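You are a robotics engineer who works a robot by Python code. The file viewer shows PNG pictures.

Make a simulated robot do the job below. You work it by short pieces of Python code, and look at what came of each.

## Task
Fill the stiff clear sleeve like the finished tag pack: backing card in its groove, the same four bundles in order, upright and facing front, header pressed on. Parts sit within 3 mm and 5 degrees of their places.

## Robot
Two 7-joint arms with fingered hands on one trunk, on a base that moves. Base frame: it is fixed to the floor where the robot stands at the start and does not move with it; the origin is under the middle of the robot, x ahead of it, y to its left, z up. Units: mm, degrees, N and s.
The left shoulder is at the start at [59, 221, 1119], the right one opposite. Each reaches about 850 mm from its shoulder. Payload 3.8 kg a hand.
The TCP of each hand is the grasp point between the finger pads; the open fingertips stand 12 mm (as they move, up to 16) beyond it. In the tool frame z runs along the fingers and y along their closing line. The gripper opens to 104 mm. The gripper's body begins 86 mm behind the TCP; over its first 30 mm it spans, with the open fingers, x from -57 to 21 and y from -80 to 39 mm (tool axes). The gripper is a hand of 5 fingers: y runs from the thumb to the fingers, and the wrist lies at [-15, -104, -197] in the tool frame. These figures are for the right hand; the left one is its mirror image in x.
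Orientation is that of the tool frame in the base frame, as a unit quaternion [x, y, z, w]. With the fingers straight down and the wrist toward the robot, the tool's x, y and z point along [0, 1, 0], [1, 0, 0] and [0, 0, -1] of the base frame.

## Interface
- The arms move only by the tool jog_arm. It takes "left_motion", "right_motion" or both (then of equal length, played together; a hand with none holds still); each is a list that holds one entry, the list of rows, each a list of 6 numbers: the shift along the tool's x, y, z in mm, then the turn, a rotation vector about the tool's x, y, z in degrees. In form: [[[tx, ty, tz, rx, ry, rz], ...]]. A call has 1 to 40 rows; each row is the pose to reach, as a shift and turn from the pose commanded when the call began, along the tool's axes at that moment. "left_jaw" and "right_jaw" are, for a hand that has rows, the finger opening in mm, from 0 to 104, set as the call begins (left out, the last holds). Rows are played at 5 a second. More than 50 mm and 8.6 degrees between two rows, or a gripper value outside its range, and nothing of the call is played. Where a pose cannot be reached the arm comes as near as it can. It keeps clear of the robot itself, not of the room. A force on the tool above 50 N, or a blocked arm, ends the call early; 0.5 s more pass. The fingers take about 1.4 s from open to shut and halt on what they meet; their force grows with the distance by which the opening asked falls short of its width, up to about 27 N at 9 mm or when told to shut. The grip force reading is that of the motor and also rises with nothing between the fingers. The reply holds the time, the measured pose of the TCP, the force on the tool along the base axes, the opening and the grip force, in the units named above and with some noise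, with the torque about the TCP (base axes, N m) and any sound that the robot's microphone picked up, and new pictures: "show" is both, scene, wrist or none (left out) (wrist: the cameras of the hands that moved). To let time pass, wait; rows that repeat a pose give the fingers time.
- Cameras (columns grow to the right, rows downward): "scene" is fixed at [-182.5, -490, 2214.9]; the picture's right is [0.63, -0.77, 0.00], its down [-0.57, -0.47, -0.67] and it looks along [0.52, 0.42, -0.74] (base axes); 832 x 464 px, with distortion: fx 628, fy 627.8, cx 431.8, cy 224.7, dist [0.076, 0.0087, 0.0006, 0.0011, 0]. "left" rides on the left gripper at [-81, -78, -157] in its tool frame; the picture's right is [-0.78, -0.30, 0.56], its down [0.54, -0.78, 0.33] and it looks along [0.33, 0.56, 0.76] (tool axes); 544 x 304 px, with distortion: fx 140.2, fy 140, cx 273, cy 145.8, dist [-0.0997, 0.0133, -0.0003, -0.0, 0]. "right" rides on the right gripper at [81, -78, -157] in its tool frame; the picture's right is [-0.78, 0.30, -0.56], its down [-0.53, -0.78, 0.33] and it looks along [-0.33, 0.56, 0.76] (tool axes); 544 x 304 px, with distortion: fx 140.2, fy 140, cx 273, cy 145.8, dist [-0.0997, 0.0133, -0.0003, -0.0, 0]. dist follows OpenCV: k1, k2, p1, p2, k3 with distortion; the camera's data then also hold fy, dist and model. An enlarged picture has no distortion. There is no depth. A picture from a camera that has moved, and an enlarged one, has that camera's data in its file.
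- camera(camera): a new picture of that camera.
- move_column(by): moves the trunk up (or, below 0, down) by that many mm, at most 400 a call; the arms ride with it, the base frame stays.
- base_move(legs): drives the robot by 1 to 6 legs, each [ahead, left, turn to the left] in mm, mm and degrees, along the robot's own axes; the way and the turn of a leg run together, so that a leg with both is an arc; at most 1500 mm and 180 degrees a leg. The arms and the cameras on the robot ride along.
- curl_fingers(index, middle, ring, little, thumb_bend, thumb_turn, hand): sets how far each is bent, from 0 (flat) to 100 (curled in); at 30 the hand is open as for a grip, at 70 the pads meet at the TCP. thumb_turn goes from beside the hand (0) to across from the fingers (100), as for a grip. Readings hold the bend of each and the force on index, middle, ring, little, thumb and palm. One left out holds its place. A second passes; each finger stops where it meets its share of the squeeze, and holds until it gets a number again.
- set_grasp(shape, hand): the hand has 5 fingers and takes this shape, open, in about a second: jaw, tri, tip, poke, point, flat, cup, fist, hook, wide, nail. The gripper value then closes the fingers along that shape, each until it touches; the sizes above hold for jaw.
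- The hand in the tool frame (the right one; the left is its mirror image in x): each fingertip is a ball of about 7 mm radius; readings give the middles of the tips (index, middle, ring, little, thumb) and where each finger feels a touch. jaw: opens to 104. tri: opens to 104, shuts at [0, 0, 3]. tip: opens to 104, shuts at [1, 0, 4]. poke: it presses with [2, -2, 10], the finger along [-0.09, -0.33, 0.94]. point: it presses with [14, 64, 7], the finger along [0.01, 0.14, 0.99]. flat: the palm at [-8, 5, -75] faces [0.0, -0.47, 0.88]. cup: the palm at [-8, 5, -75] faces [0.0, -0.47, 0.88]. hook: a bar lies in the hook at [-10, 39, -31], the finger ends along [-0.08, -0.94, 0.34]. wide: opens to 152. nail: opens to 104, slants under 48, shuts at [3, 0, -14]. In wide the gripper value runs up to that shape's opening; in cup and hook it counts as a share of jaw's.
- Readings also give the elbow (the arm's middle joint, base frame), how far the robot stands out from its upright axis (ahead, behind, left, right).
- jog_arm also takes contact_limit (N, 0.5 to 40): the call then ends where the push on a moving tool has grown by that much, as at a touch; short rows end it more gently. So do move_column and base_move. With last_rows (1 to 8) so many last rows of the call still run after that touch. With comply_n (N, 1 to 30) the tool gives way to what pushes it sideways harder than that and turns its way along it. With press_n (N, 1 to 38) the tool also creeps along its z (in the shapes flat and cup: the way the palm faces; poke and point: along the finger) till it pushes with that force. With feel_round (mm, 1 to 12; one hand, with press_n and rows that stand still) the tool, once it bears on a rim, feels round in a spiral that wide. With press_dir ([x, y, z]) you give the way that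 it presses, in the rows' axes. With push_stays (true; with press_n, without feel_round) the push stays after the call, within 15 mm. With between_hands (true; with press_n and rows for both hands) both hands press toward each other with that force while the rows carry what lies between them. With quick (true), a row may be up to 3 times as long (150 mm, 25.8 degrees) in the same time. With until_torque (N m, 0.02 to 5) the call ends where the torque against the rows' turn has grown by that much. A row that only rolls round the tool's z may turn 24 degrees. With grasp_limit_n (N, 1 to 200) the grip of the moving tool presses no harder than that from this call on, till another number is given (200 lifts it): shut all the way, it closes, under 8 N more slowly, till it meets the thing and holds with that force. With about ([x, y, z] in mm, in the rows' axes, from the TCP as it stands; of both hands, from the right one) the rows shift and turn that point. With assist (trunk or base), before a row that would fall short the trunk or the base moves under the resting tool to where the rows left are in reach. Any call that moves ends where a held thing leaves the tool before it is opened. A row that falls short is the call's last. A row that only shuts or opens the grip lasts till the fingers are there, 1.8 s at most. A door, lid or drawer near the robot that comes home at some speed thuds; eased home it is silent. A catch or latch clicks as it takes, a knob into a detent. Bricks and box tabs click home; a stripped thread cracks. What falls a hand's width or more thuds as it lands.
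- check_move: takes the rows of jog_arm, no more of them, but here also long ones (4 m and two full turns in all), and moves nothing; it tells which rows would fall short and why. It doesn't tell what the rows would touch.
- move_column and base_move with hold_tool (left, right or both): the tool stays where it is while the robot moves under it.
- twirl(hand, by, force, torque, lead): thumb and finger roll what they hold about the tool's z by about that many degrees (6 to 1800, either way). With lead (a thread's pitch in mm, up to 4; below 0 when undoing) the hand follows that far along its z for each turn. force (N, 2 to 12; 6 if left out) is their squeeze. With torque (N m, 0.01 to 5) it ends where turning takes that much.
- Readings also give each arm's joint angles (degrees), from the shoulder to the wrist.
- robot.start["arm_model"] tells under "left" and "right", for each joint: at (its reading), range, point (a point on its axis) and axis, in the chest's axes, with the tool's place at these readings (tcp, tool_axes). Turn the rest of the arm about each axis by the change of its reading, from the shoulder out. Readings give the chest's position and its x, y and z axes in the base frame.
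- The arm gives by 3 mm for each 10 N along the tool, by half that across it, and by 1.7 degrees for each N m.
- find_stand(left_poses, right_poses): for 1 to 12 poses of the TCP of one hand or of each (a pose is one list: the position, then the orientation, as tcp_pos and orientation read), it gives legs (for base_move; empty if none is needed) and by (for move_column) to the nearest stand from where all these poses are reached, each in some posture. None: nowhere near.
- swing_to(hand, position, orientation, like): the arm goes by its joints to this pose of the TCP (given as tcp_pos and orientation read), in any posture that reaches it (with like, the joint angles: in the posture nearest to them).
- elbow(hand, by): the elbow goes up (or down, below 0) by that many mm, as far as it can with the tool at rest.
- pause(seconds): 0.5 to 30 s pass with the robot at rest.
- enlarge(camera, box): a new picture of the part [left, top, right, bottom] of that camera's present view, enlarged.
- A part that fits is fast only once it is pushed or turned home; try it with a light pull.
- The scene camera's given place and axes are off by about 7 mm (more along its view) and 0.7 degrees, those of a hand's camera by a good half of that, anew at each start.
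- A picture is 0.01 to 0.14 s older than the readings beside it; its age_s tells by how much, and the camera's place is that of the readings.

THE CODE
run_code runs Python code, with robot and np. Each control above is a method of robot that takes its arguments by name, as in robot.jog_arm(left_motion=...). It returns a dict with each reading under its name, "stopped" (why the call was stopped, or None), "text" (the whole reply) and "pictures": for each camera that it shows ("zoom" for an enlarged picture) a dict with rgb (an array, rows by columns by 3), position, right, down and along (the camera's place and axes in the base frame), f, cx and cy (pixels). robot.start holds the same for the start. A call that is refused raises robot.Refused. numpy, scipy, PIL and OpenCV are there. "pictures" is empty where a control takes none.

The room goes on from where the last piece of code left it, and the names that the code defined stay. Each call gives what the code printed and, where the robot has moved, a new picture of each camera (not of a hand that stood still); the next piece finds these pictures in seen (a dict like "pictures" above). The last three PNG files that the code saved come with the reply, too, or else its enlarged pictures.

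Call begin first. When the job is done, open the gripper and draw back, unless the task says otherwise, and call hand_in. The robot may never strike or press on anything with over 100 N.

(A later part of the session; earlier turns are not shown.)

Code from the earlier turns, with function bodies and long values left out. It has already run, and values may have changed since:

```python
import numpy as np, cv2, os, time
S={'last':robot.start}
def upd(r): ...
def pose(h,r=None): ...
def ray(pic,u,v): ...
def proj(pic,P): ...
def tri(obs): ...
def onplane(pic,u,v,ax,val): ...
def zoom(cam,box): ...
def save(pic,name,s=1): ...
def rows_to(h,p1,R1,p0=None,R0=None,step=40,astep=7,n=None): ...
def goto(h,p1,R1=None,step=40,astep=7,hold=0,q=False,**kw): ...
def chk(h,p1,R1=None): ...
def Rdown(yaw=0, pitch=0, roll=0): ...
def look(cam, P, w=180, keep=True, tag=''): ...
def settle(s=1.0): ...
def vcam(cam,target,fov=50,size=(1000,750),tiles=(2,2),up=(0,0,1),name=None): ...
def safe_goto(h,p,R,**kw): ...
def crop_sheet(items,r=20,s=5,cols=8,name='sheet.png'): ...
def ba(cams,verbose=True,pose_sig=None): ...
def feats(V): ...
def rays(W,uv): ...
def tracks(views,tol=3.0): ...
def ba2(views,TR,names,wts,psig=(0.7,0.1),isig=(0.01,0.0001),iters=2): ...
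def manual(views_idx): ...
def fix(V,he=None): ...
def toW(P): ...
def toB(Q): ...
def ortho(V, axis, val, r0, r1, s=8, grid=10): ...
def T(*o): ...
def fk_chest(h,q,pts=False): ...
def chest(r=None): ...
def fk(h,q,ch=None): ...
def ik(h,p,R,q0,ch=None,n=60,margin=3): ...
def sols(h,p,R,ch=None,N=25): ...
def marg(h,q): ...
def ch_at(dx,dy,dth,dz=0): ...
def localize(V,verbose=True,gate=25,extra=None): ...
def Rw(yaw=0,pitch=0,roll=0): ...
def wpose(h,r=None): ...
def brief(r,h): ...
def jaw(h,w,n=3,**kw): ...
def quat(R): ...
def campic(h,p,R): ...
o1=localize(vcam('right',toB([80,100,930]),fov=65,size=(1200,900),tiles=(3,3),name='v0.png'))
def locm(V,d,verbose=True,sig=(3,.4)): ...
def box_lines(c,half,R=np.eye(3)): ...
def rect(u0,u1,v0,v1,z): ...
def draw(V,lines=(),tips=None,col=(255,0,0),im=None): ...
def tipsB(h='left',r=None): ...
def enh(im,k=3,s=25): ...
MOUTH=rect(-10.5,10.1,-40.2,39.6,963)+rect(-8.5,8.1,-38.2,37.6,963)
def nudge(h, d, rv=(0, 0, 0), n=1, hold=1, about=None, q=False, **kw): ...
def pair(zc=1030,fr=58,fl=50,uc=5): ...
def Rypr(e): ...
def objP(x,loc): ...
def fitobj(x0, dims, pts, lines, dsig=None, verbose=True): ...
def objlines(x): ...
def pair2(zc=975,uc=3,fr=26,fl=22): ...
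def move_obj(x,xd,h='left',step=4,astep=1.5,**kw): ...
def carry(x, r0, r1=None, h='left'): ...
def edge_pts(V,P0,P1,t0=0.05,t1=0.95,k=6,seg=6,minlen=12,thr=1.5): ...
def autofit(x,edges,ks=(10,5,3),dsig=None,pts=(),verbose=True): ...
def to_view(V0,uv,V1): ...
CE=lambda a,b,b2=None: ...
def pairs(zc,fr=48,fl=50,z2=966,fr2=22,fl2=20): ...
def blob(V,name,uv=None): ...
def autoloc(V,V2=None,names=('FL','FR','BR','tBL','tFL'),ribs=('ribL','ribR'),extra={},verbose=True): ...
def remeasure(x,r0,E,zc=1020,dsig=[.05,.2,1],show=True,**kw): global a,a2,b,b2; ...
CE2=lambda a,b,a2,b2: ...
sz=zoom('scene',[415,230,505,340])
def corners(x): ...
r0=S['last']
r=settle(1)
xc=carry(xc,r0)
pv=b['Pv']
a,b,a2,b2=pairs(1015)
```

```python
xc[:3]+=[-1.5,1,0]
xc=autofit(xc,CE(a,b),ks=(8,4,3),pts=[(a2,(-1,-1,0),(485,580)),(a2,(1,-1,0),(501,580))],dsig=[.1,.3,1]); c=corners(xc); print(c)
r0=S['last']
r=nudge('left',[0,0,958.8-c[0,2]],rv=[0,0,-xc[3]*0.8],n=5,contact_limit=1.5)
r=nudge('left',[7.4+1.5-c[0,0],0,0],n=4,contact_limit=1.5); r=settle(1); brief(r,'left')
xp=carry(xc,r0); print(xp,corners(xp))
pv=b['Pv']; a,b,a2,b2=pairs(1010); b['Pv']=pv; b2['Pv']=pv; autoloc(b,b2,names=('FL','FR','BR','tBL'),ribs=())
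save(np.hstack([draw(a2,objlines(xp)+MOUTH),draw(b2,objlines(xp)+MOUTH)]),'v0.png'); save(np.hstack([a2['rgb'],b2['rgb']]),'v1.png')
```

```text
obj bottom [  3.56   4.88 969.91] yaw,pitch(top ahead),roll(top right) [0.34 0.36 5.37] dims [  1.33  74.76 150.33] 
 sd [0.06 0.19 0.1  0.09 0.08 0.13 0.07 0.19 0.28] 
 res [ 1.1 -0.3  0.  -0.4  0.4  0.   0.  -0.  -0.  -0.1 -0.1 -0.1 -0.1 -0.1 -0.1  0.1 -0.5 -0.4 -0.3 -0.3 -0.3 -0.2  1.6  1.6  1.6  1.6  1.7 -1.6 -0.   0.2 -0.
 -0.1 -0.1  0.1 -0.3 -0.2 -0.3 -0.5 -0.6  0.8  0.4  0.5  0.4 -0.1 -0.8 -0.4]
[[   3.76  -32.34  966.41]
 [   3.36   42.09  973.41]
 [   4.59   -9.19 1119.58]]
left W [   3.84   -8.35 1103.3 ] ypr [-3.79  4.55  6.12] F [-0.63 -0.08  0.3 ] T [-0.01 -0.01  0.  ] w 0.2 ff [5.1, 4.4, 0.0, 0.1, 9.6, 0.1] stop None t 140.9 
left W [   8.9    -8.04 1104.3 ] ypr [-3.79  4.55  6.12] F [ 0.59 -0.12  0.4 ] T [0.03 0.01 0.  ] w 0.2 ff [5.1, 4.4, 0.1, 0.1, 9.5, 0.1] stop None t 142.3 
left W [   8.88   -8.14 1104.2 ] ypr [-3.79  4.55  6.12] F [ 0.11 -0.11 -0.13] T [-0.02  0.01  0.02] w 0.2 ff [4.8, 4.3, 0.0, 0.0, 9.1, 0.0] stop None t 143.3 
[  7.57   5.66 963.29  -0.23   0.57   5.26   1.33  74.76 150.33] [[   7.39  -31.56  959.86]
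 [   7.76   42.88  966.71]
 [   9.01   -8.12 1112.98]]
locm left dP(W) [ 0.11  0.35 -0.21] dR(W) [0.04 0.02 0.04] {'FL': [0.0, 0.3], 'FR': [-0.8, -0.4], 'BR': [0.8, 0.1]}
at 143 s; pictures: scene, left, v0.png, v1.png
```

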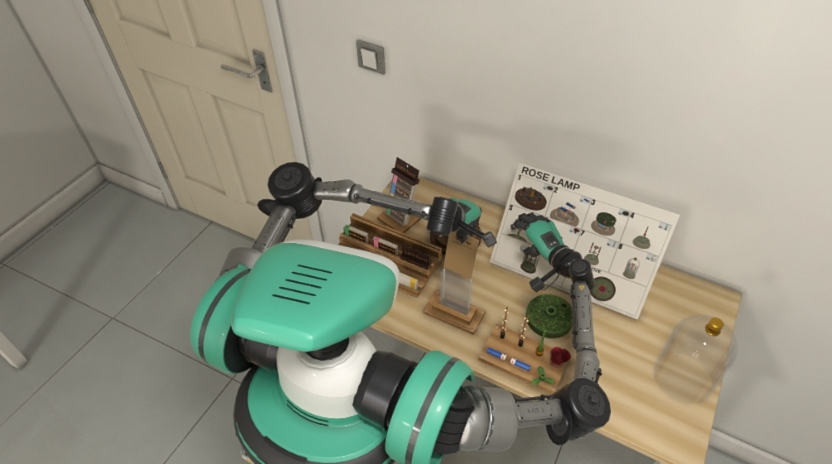

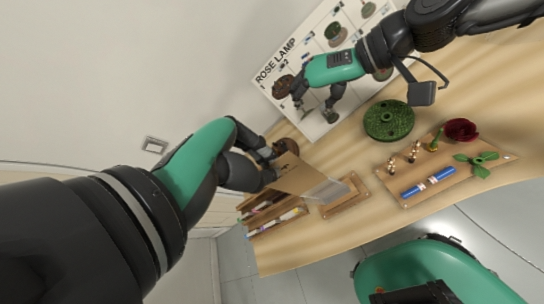

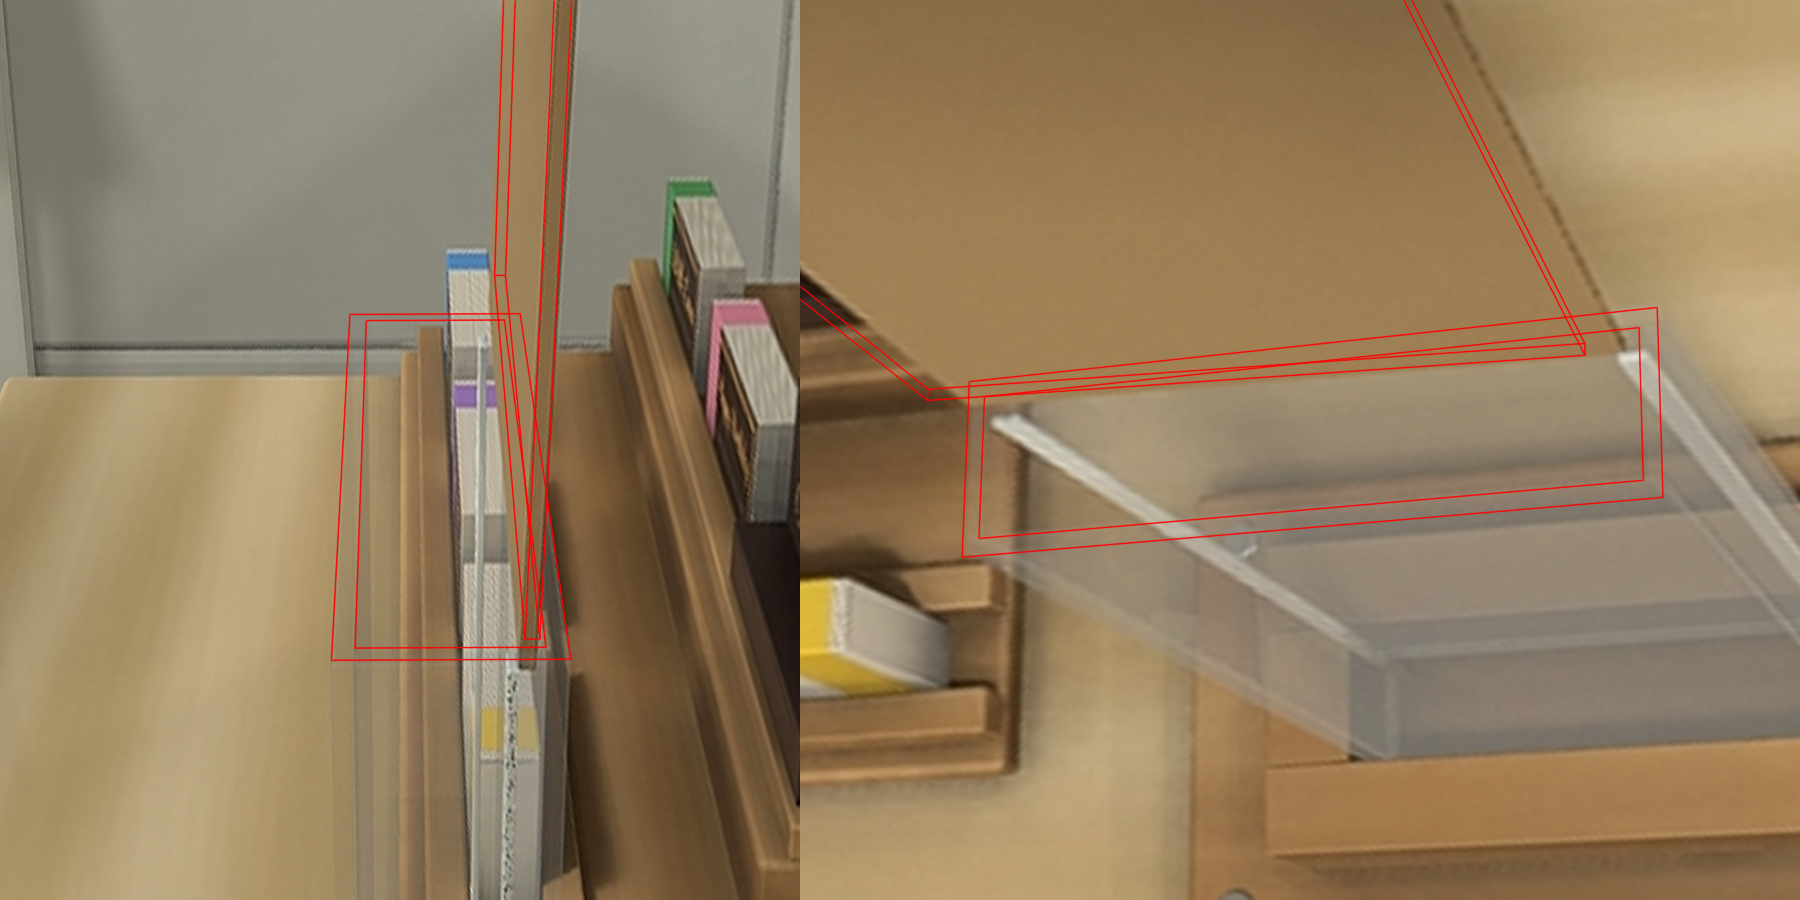

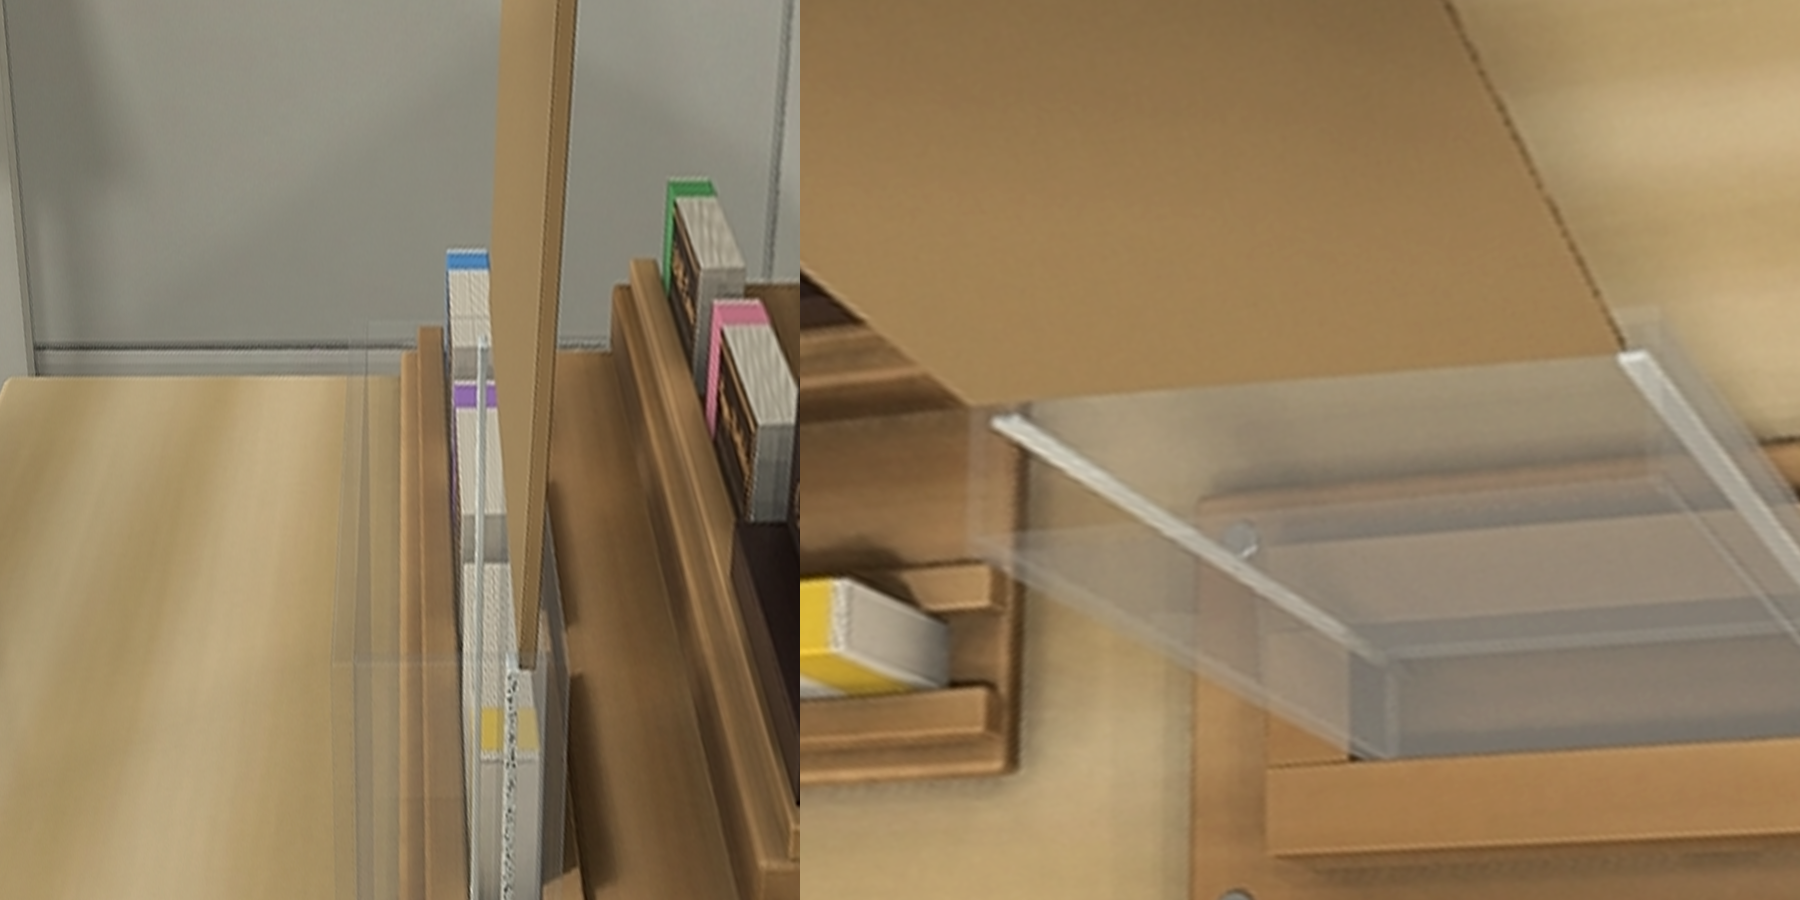

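```python
xc=xp.copy(); xc[:2]+=[-0.5,-4.5]; xc[5]-=1.8
xc=autofit(xc,CE(a,b),ks=(12,6,4,3),pts=[(a2,(-1,-1,0),(519,668)),(a2,(1,-1,0),(535,668))],dsig=[.1,.3,1]); c=corners(xc); print(c)
print(S['last']['left_fingertips'],S['last']['left_touch'])
save(np.hstack([draw(a2,objlines(xc)+MOUTH),draw(b2,objlines(xc)+MOUTH)]),'v0.png')
a3=vcam('right',toB([6,-37,961]),fov=9,size=(800,900),tiles=(1,1)); b3=vcam('left',toB([6,-37,961]),fov=9,size=(800,900),tiles=(1,1),up=(1,.2,0))
save(np.hstack([a3['rgb'],b3['rgb']]),'v1.png')
```

```text
obj bottom [  6.79   0.82 962.4 ] yaw,pitch(top ahead),roll(top right) [-0.01  1.28  4.03] dims [  1.29  74.61 149.88] 
 sd [0.06 0.19 0.11 0.09 0.08 0.13 0.07 0.19 0.28] 
 res [ 1.4 -0.6 -0.1 -0.4 -0.8  0.6  0.4  0.3  0.2  0.2 -0.3 -0.3 -0.3 -0.3 -0.3 -0.4 -0.8 -0.5 -0.3 -0.3 -0.3 -0.3  1.6  1.6  1.5  1.5  1.5  1.4 -0.2  0.2  0.
 -0.   0.   0.1 -0.4 -0.3 -0.4 -0.6 -0.6  0.6  0.7  0.6  0.5  0.1 -0.8 -1.1]
[[   6.73  -36.39  959.78]
 [   6.85   38.04  965.02]
 [  10.12   -9.7  1111.87]]
[[-8.0, 5.0, 3.8], [8.7, 4.4, 4.3], [24.8, -3.6, -66.0], [37.1, -5.1, -70.5], [-1.0, -6.8, 3.5]] [[-9.5, 0.5, 2.9], [7.8, -0.8, 4.7], None, None, [-0.9, -1.9, 3.7]]
at 143 s; pictures: v0.png, v1.png
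```

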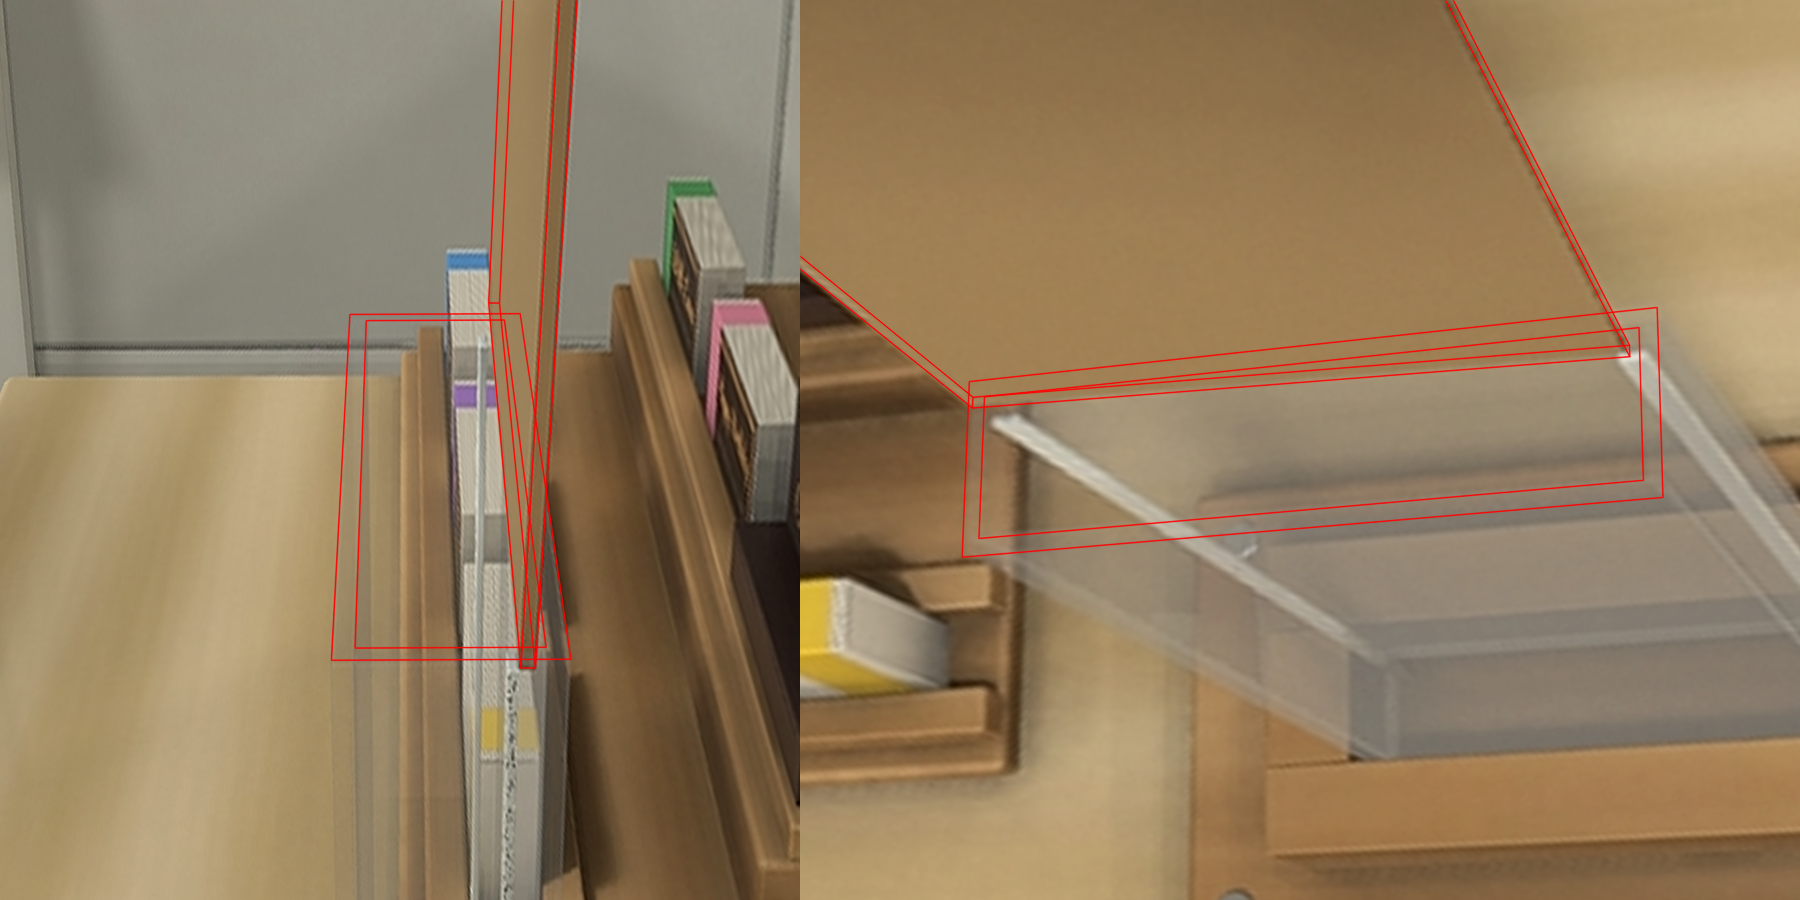

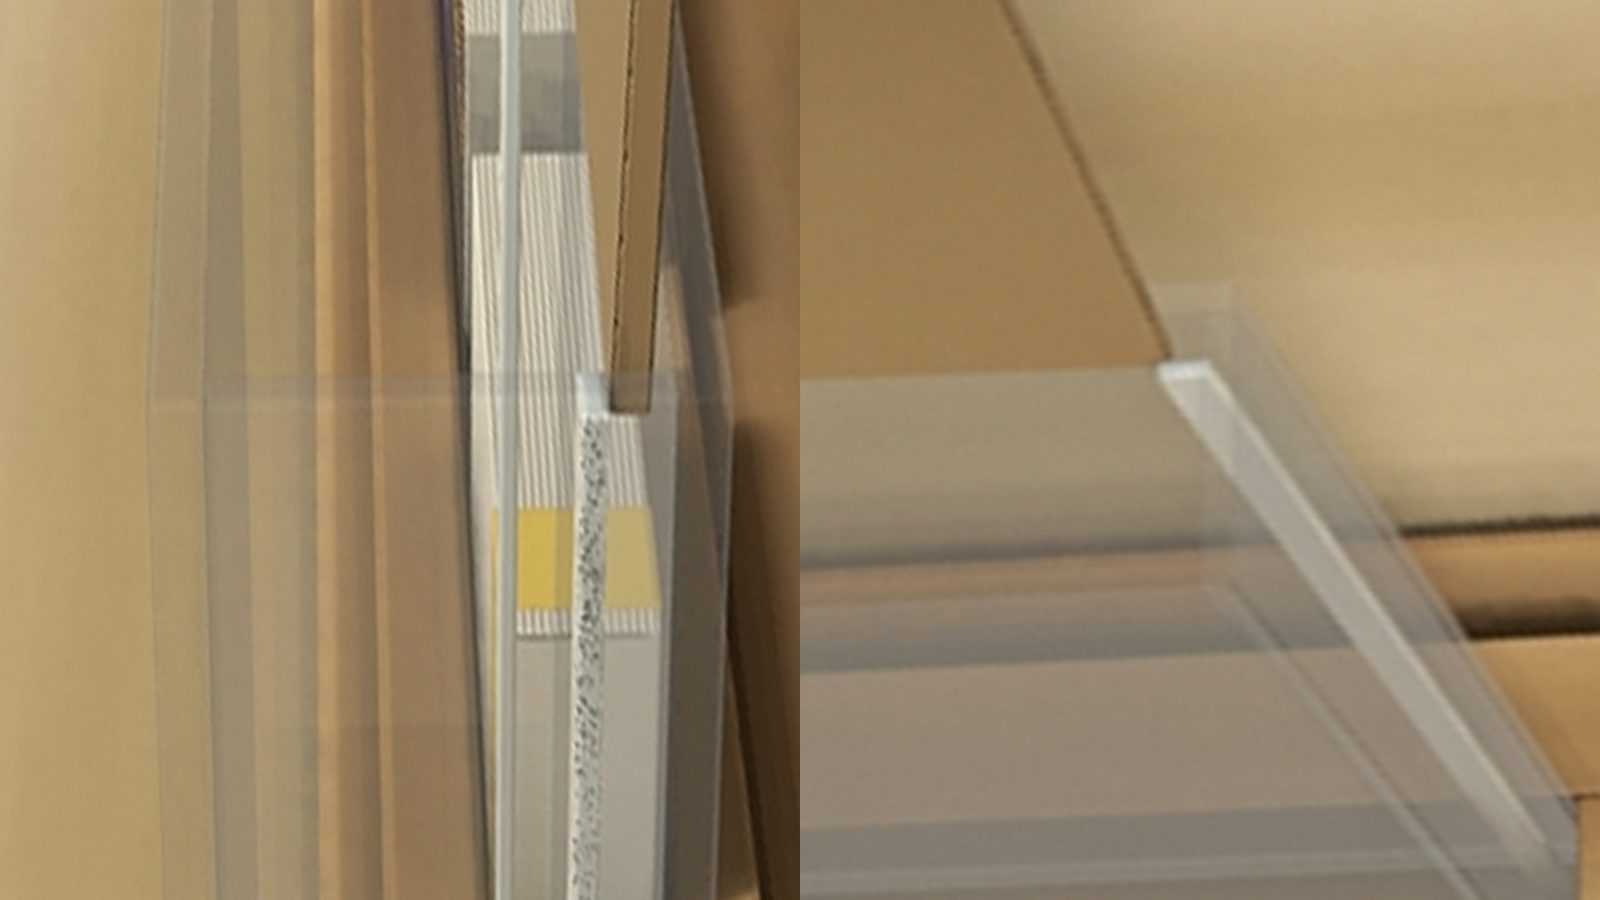

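```python
r0=S['last']
r=nudge('left',[1.5,-4.0,-0.3],n=4,contact_limit=1.5); r=settle(1); brief(r,'left')
def quick(zc=961,fr=22,fl=20):
    global a2,b2
    pv=b['Pv']; a2,b2=pair2(zc,3,fr,fl); b2['Pv']=pv; save(np.hstack([a2['rgb'],b2['rgb']]),'v1.png')
quick(966)
```

```text
left W [  10.47  -13.45 1104.4 ] ypr [-3.79  4.55  6.12] F [-0.37  0.69 -0.6 ] T [ 0.02  0.04 -0.03] w 0.2 ff [4.9, 4.6, 0.0, 0.0, 9.6, 0.0] stop None t 144.5 
left W [  10.31  -13.22 1104.4 ] ypr [-3.79  4.55  6.12] F [-0.1   0.33 -0.01] T [0.02 0.04 0.  ] w 0.2 ff [4.9, 4.6, 0.0, 0.0, 9.5, 0.1] stop None t 145.5
at 146 s; pictures: scene, left, v1.png
```

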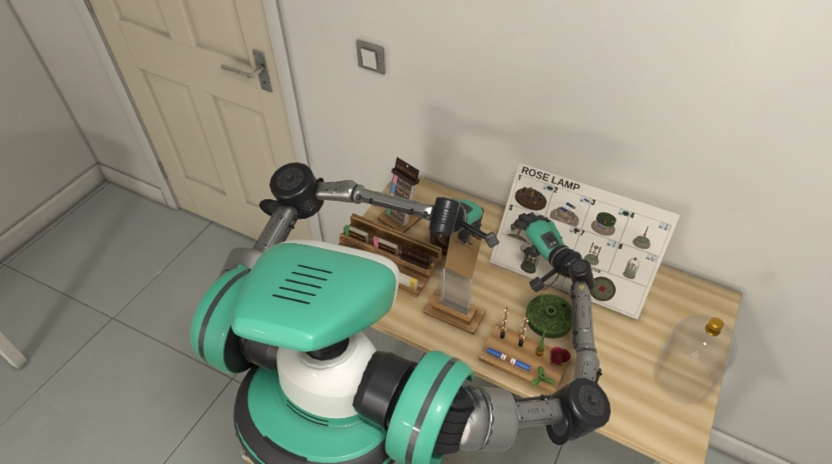

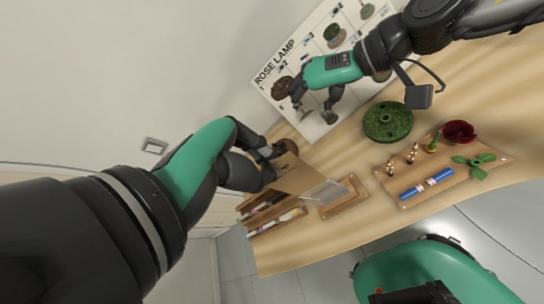

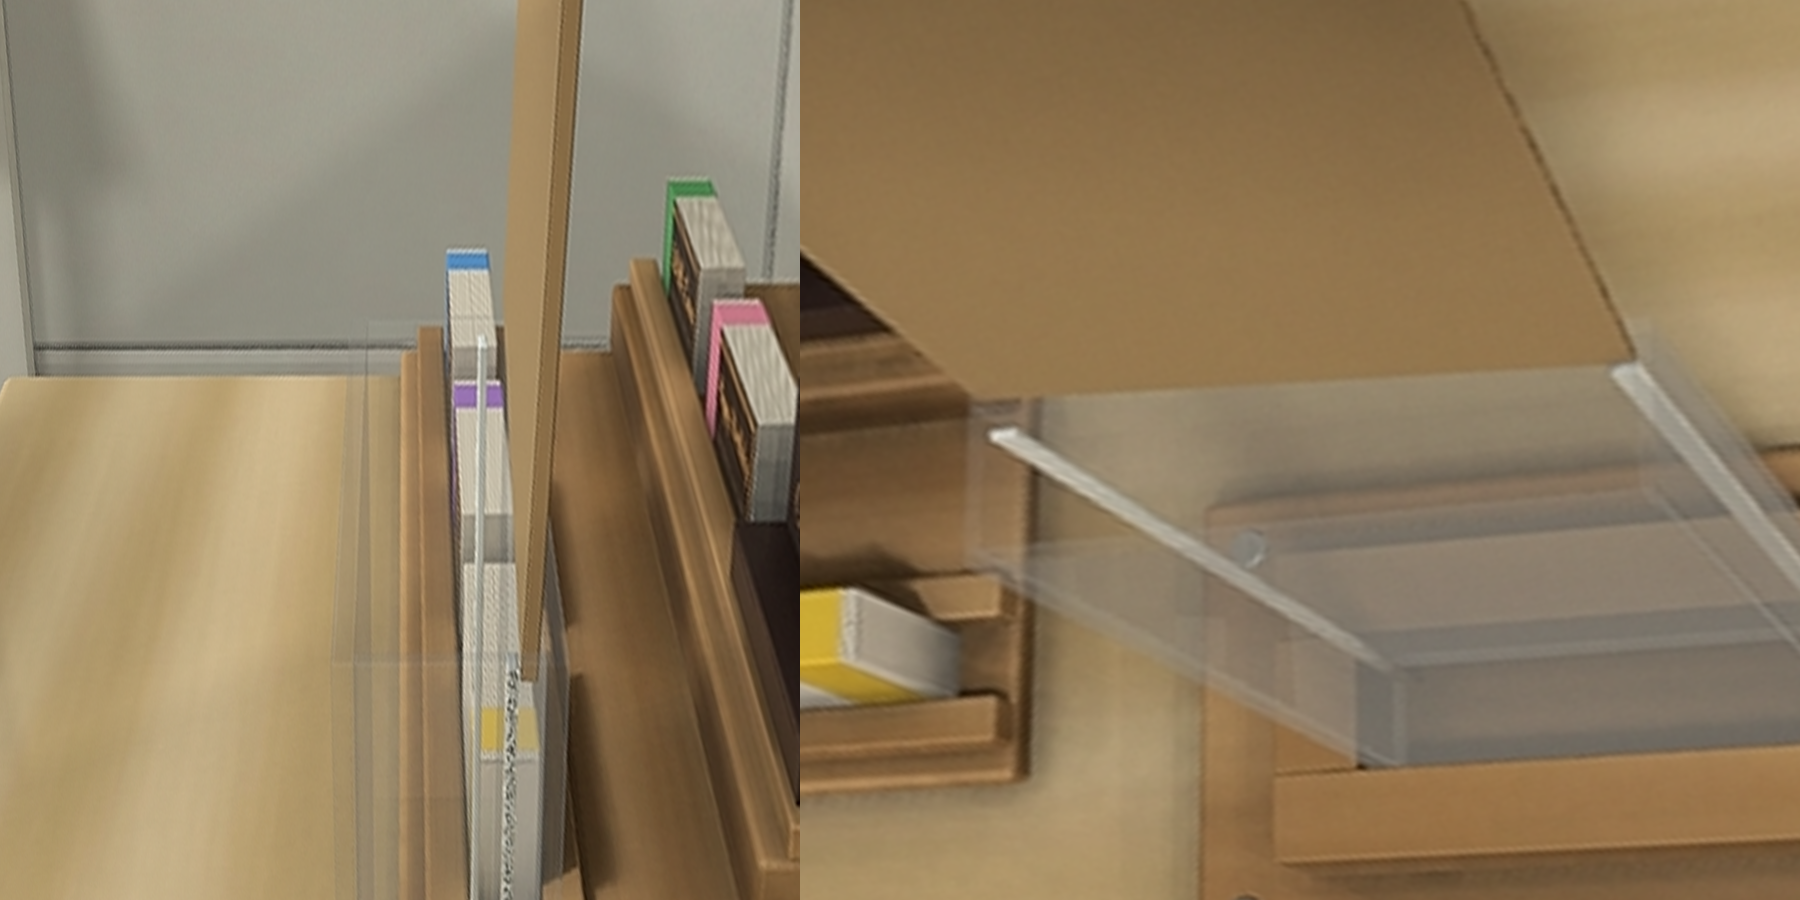

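```python
xp=carry(xc,r0); pv=b['Pv']; a,b=pair(1010,48,50); a['Pv']=o1['Pv']; b['Pv']=pv; autoloc(b,b2,names=('FL','FR','BR','tBL'),ribs=('ribL',))
xp[:2]=[7.3,-0.7]; xp[3]=-1
xc=autofit(xp,CE(a,b),ks=(12,6,4,3),pts=[(a2,(-1,-1,0),(521,680)),(a2,(1,-1,0),(537,680))],dsig=[.1,.3,1]); c=corners(xc); print(c)
save(np.hstack([draw(a2,objlines(xc)+MOUTH),draw(b2,objlines(xc)+MOUTH)]),'v0.png')
```

```text
locm left dP(W) [ 0.8   0.64 -0.45] dR(W) [-0.04 -0.11 -0.05] {'FL': [0.3, 0.3], 'FR': [-1.2, -0.4], 'BR': [0.7, 0.1], 'ribL': [-0.1, -0.0]}
obj bottom [  7.53  -1.09 962.99] yaw,pitch(top ahead),roll(top right) [-1.06  1.49  4.93] dims [  1.24  74.85 150.16] 
 sd [0.07 0.2  0.11 0.09 0.08 0.13 0.07 0.19 0.28] 
 res [ 1.2 -0.7 -0.6 -0.3 -0.8  0.6  0.3  0.1  0.  -0.1  0.2  0.1  0.  -0.  -0.1 -0.2 -0.3 -0.4 -2.2 -2.4 -0.2  1.6  1.6  1.7  1.6  1.7  1.7  0.   0.1 -0.2 -0.2
  0.  -0.1 -0.4 -0.4 -0.5 -0.5 -0.7  0.8  0.5  0.5  0.4 -0.  -0.7 -0.6]
[[   6.76  -38.36  959.77]
 [   8.3    36.19  966.2 ]
 [  11.19  -14.06 1112.54]]
at 146 s; pictures: v0.png
```

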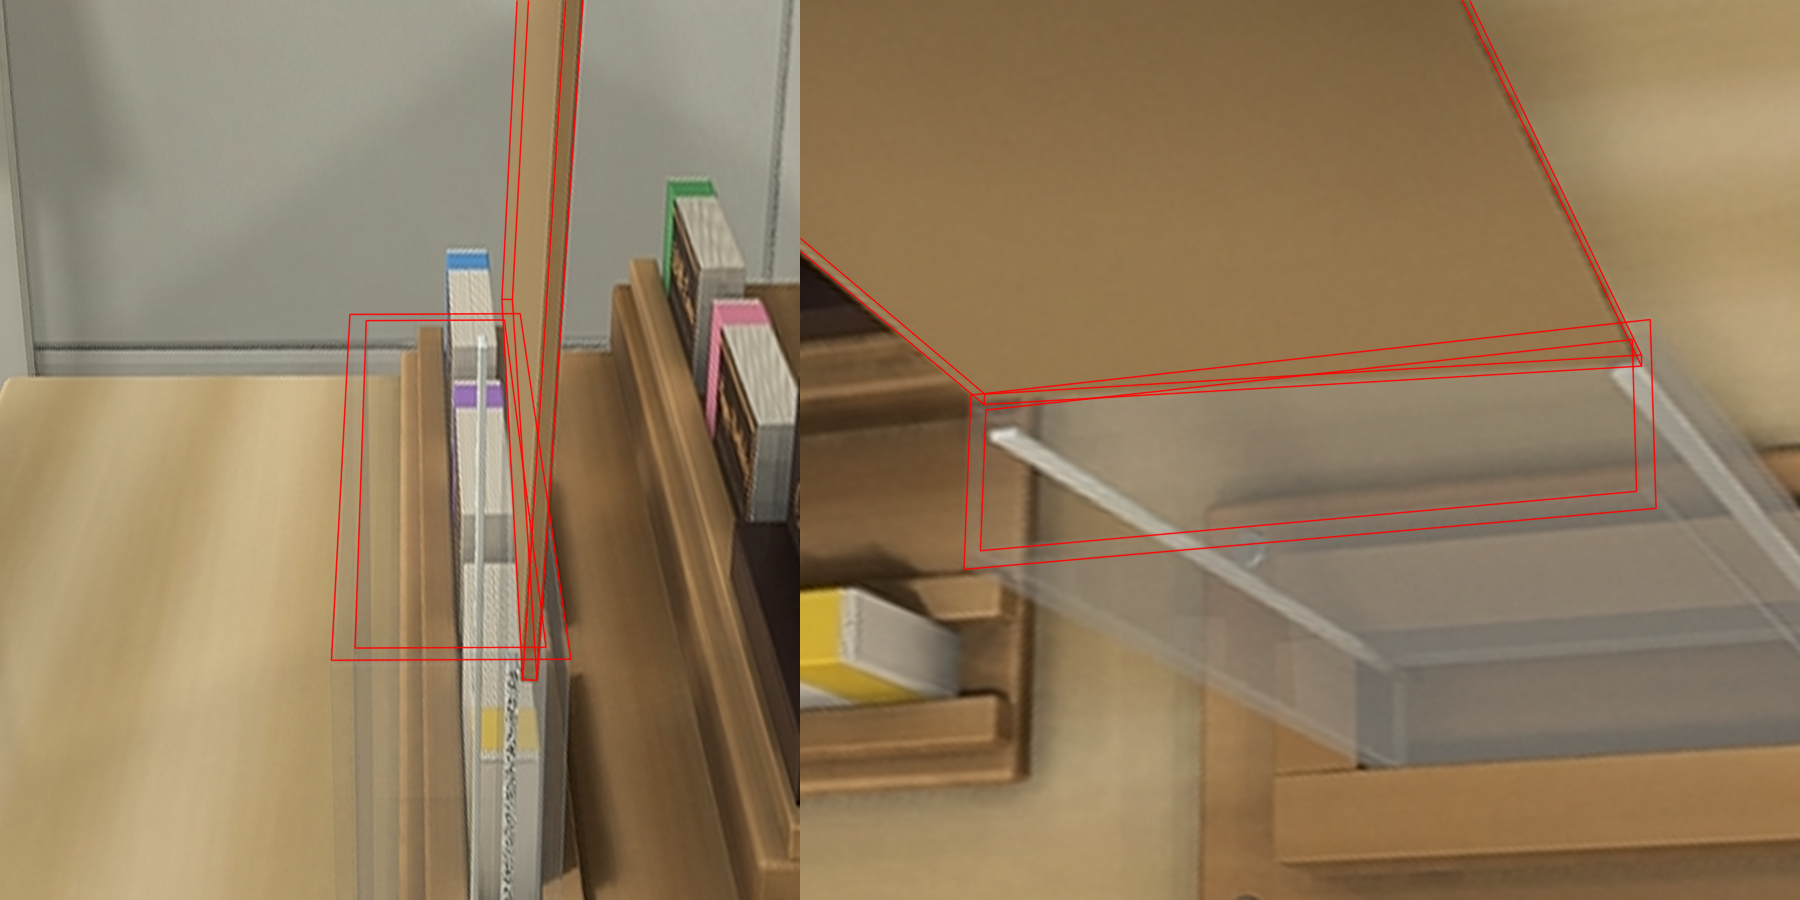

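```python
r0=S['last']
r=nudge('left',[-0.5,0,0],rv=[0,0,0.8],n=2,contact_limit=1.5)
r=nudge('left',[0,0,-4],n=6,contact_limit=1.5); r=settle(1); brief(r,'left')
quick(966)
```

```text
left W [  10.1   -12.26 1103.3 ] ypr [-2.91  4.7   6.32] F [-0.73  0.45  0.1 ] T [-0.01  0.01  0.01] w 0.2 ff [4.9, 4.6, 0.0, 0.0, 9.6, 0.0] stop None t 146.3 
left W [  10.66  -13.49 1099.3 ] ypr [-2.91  4.7   6.32] F [-0.35  0.27  0.3 ] T [-0.01 -0.01  0.  ] w 0.2 ff [4.9, 4.5, 0.0, 0.0, 9.6, 0.0] stop None t 147.9 
left W [  10.76  -13.51 1099.4 ] ypr [-2.91  4.7   6.32] F [-0.03  0.05 -0.18] T [-0.01  0.    0.01] w 0.2 ff [5.0, 4.6, 0.0, 0.1, 9.4, 0.1] stop None t 148.9
at 149 s; pictures: scene, left, v1.png
```

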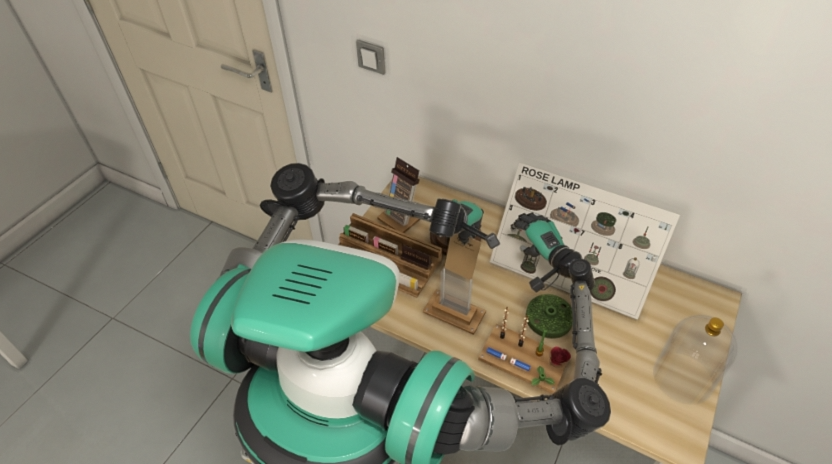

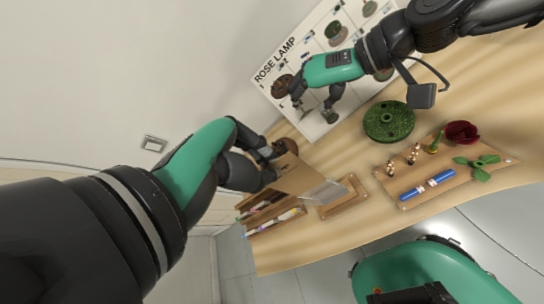

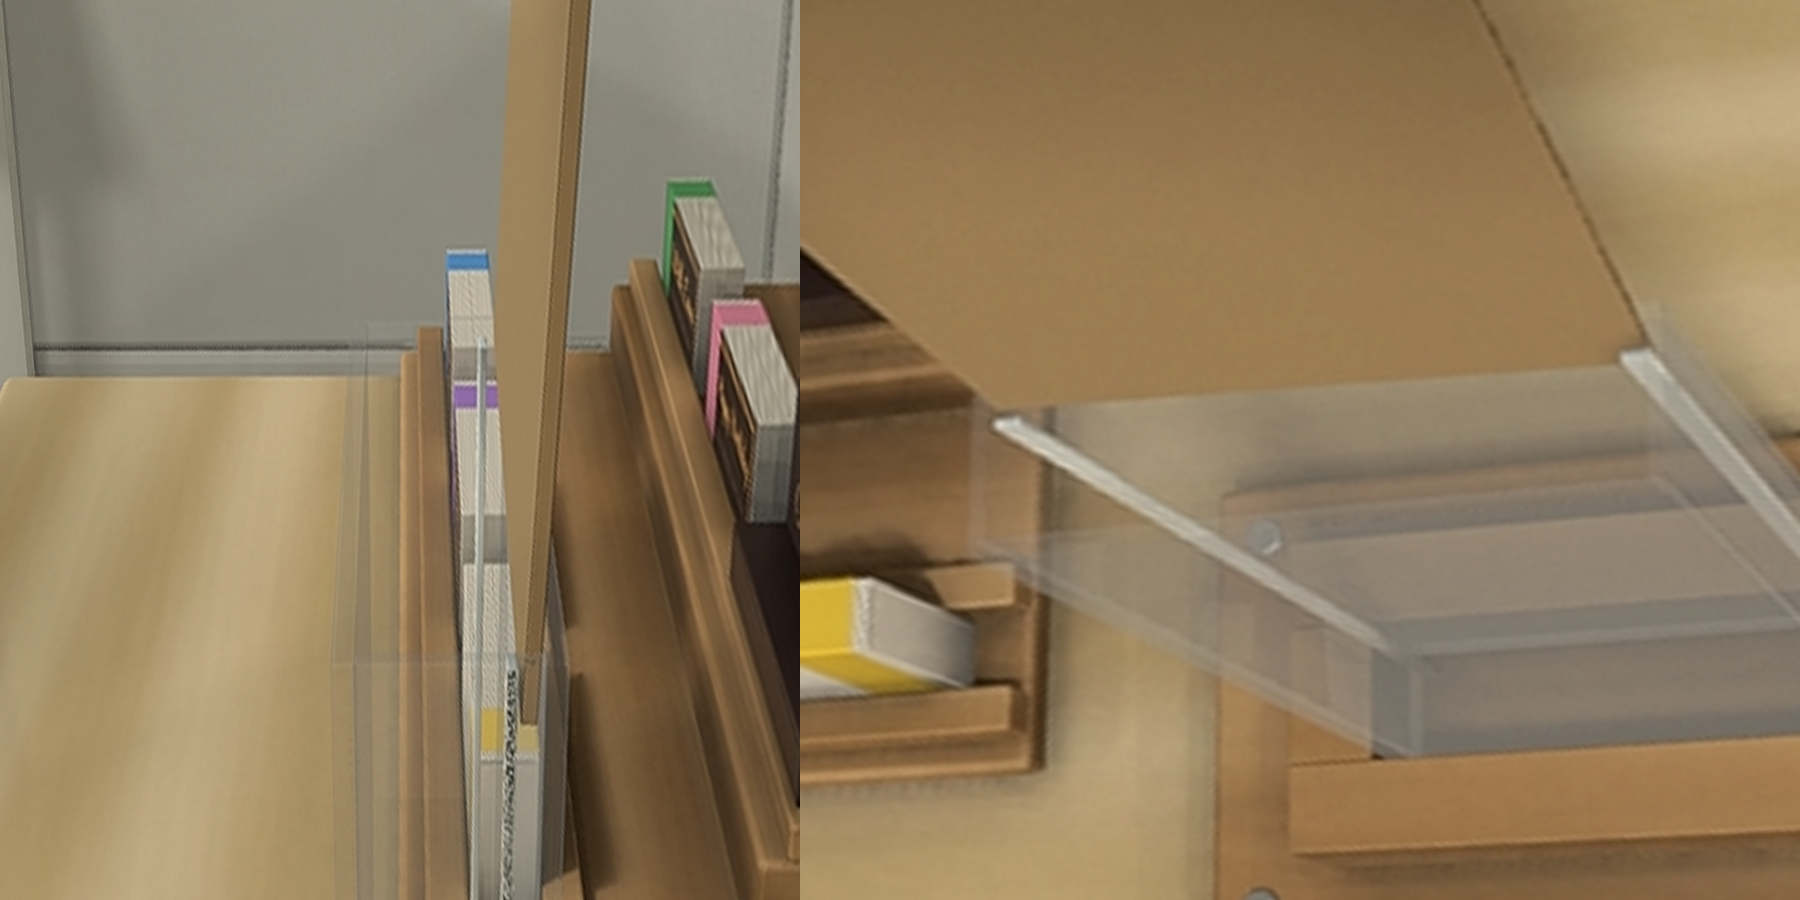

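```python
tq=toW(pose('left')[0])
r=nudge('left',[-0.3,1.0,-6],rv=[-3.0,0,0],about=np.array([7,-1,958])-tq,n=8,contact_limit=1.5); r=settle(1); brief(r,'left')
quick(960)
```

```text
left W [  10.04   -5.41 1094.1 ] ypr [-2.87  4.56  3.32] F [ 0.02 -0.92 -0.3 ] T [0.01 0.01 0.01] w 0.2 ff [4.2, 4.8, 0.1, 0.0, 8.9, 0.0] stop None t 151.2 
left W [  11.06   -5.41 1094.  ] ypr [-2.87  4.56  3.32] F [ 0.19  0.12 -0.15] T [-0.01  0.01 -0.03] w 0.2 ff [4.1, 5.2, 0.0, 0.0, 9.4, 0.1] stop None t 152.2
at 152 s; pictures: scene, left, v1.png
```

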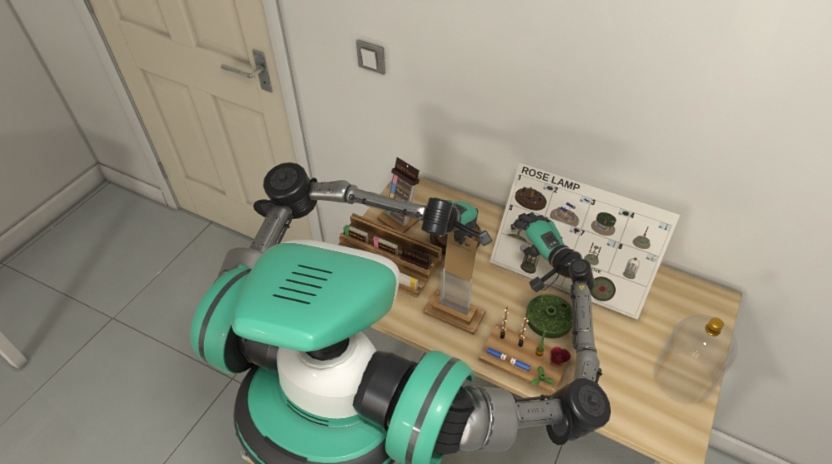

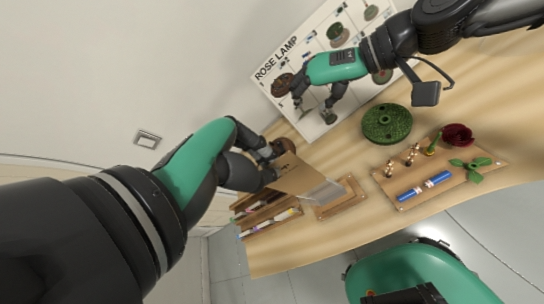

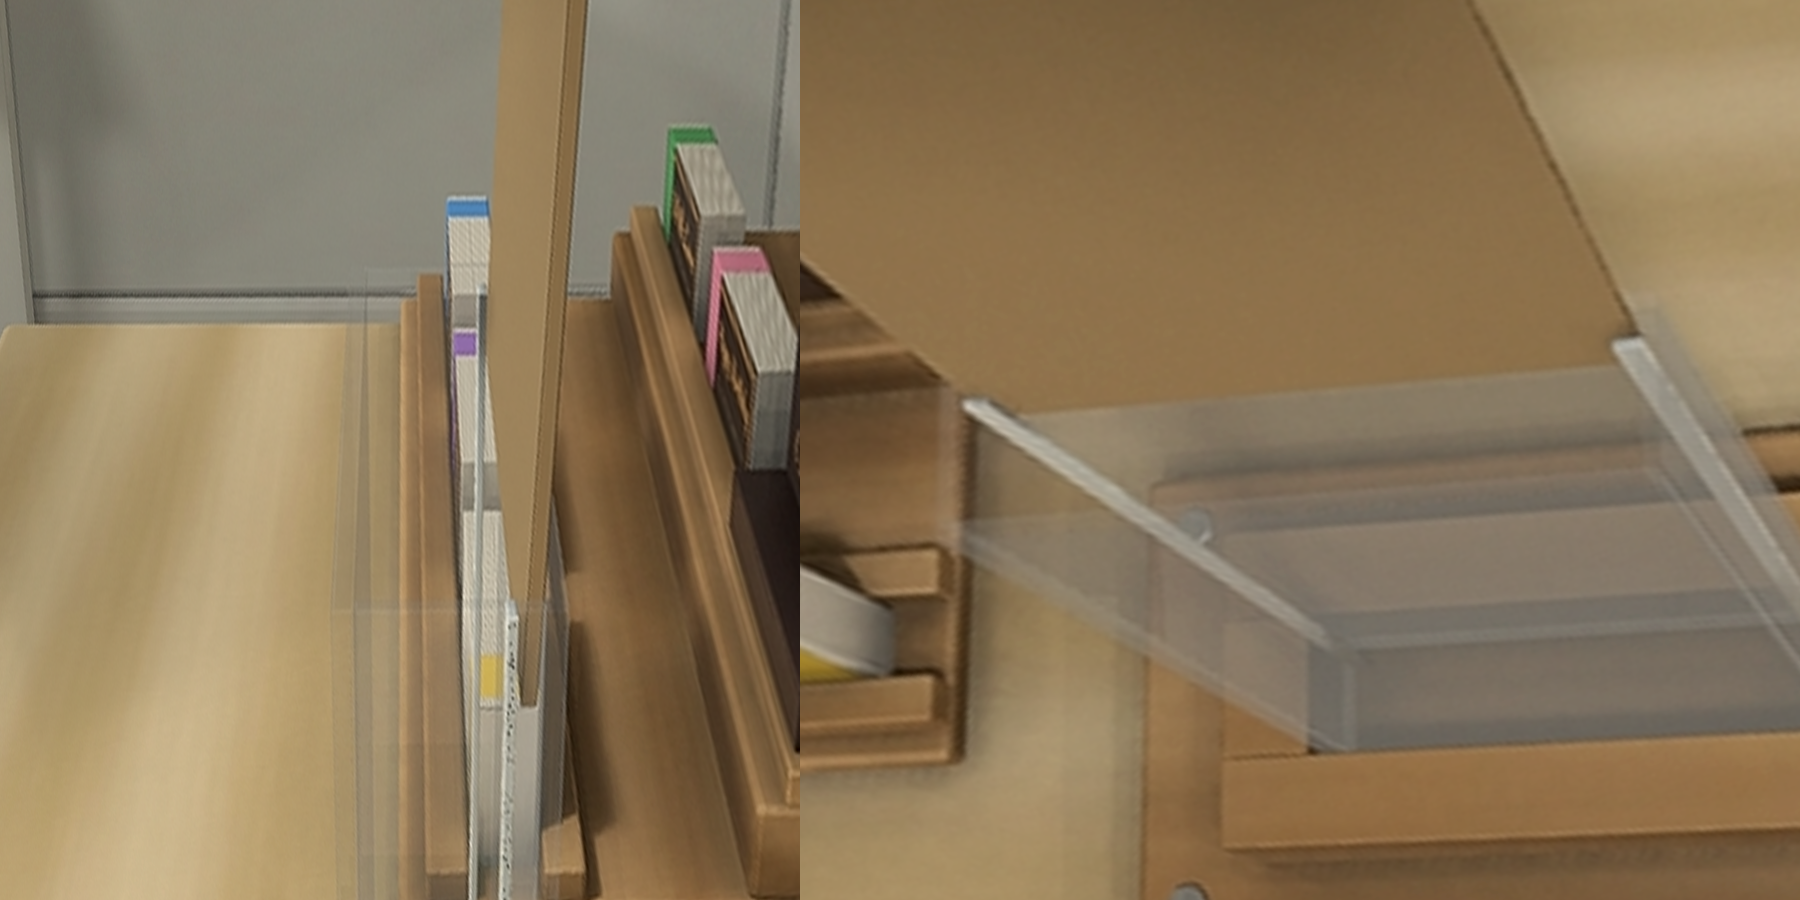

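```python
tq=toW(pose('left')[0])
r=nudge('left',[-1.5,0.5,-8],rv=[-1.7,-1.0,0],about=np.array([7,-1,955])-tq,n=8,contact_limit=1.5)
tq=toW(pose('left')[0])
r=nudge('left',[6.4-tq[0],-0.3-tq[1],-20],n=8,contact_limit=2); r=settle(0.5); brief(r,'left')
if r['stopped'] is None:
    tq=toW(pose('left')[0])
    r=nudge('left',[6.4-tq[0],-0.3-tq[1],1020-tq[2]],n=12,contact_limit=2); r=settle(0.5); brief(r,'left')
a,b=pair(950,40,56); a['Pv']=o1['Pv']; b['Pv']=pv
save(np.hstack([draw(a,MOUTH),draw(b,MOUTH)]),'v0.png')
```

```text
left W [   6.99    1.73 1086.  ] ypr [-2.81  5.72  1.44] F [-0.04 -0.2  -0.3 ] T [-0.02  0.    0.  ] w 0.2 ff [4.2, 5.2, 0.1, 0.0, 9.4, 0.1] stop None t 154.4 
left W [   7.12   -1.66 1065.6 ] ypr [-2.81  5.64  1.53] F [-0.23  0.86 -0.4 ] T [ 0.   -0.04 -0.03] w 0.2 ff [3.9, 5.7, 0.0, 0.1, 9.4, 0.0] stop None t 156.4 
left W [   7.24   -1.59 1066.  ] ypr [-2.81  5.64  1.53] F [ 0.18 -0.07 -0.25] T [ 0.   -0.03 -0.02] w 0.2 ff [3.9, 5.6, 0.1, 0.0, 9.4, 0.0] stop None t 156.9 
left W [   6.2    -0.66 1019.5 ] ypr [-2.81  5.64  1.53] F [ 0.08 -0.63 -0.4 ] T [-0.   -0.02 -0.03] w 0.2 ff [3.9, 5.6, 0.0, 0.1, 9.4, 0.0] stop None t 159.7 
left W [   6.2    -0.66 1019.4 ] ypr [-2.81  5.64  1.53] F [-0.02 -0.18 -0.08] T [-0.02 -0.01  0.  ] w 0.2 ff [3.9, 5.6, 0.0, 0.0, 9.4, 0.0] stop None t 160.2
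at 160 s; pictures: scene, left, v0.png
```

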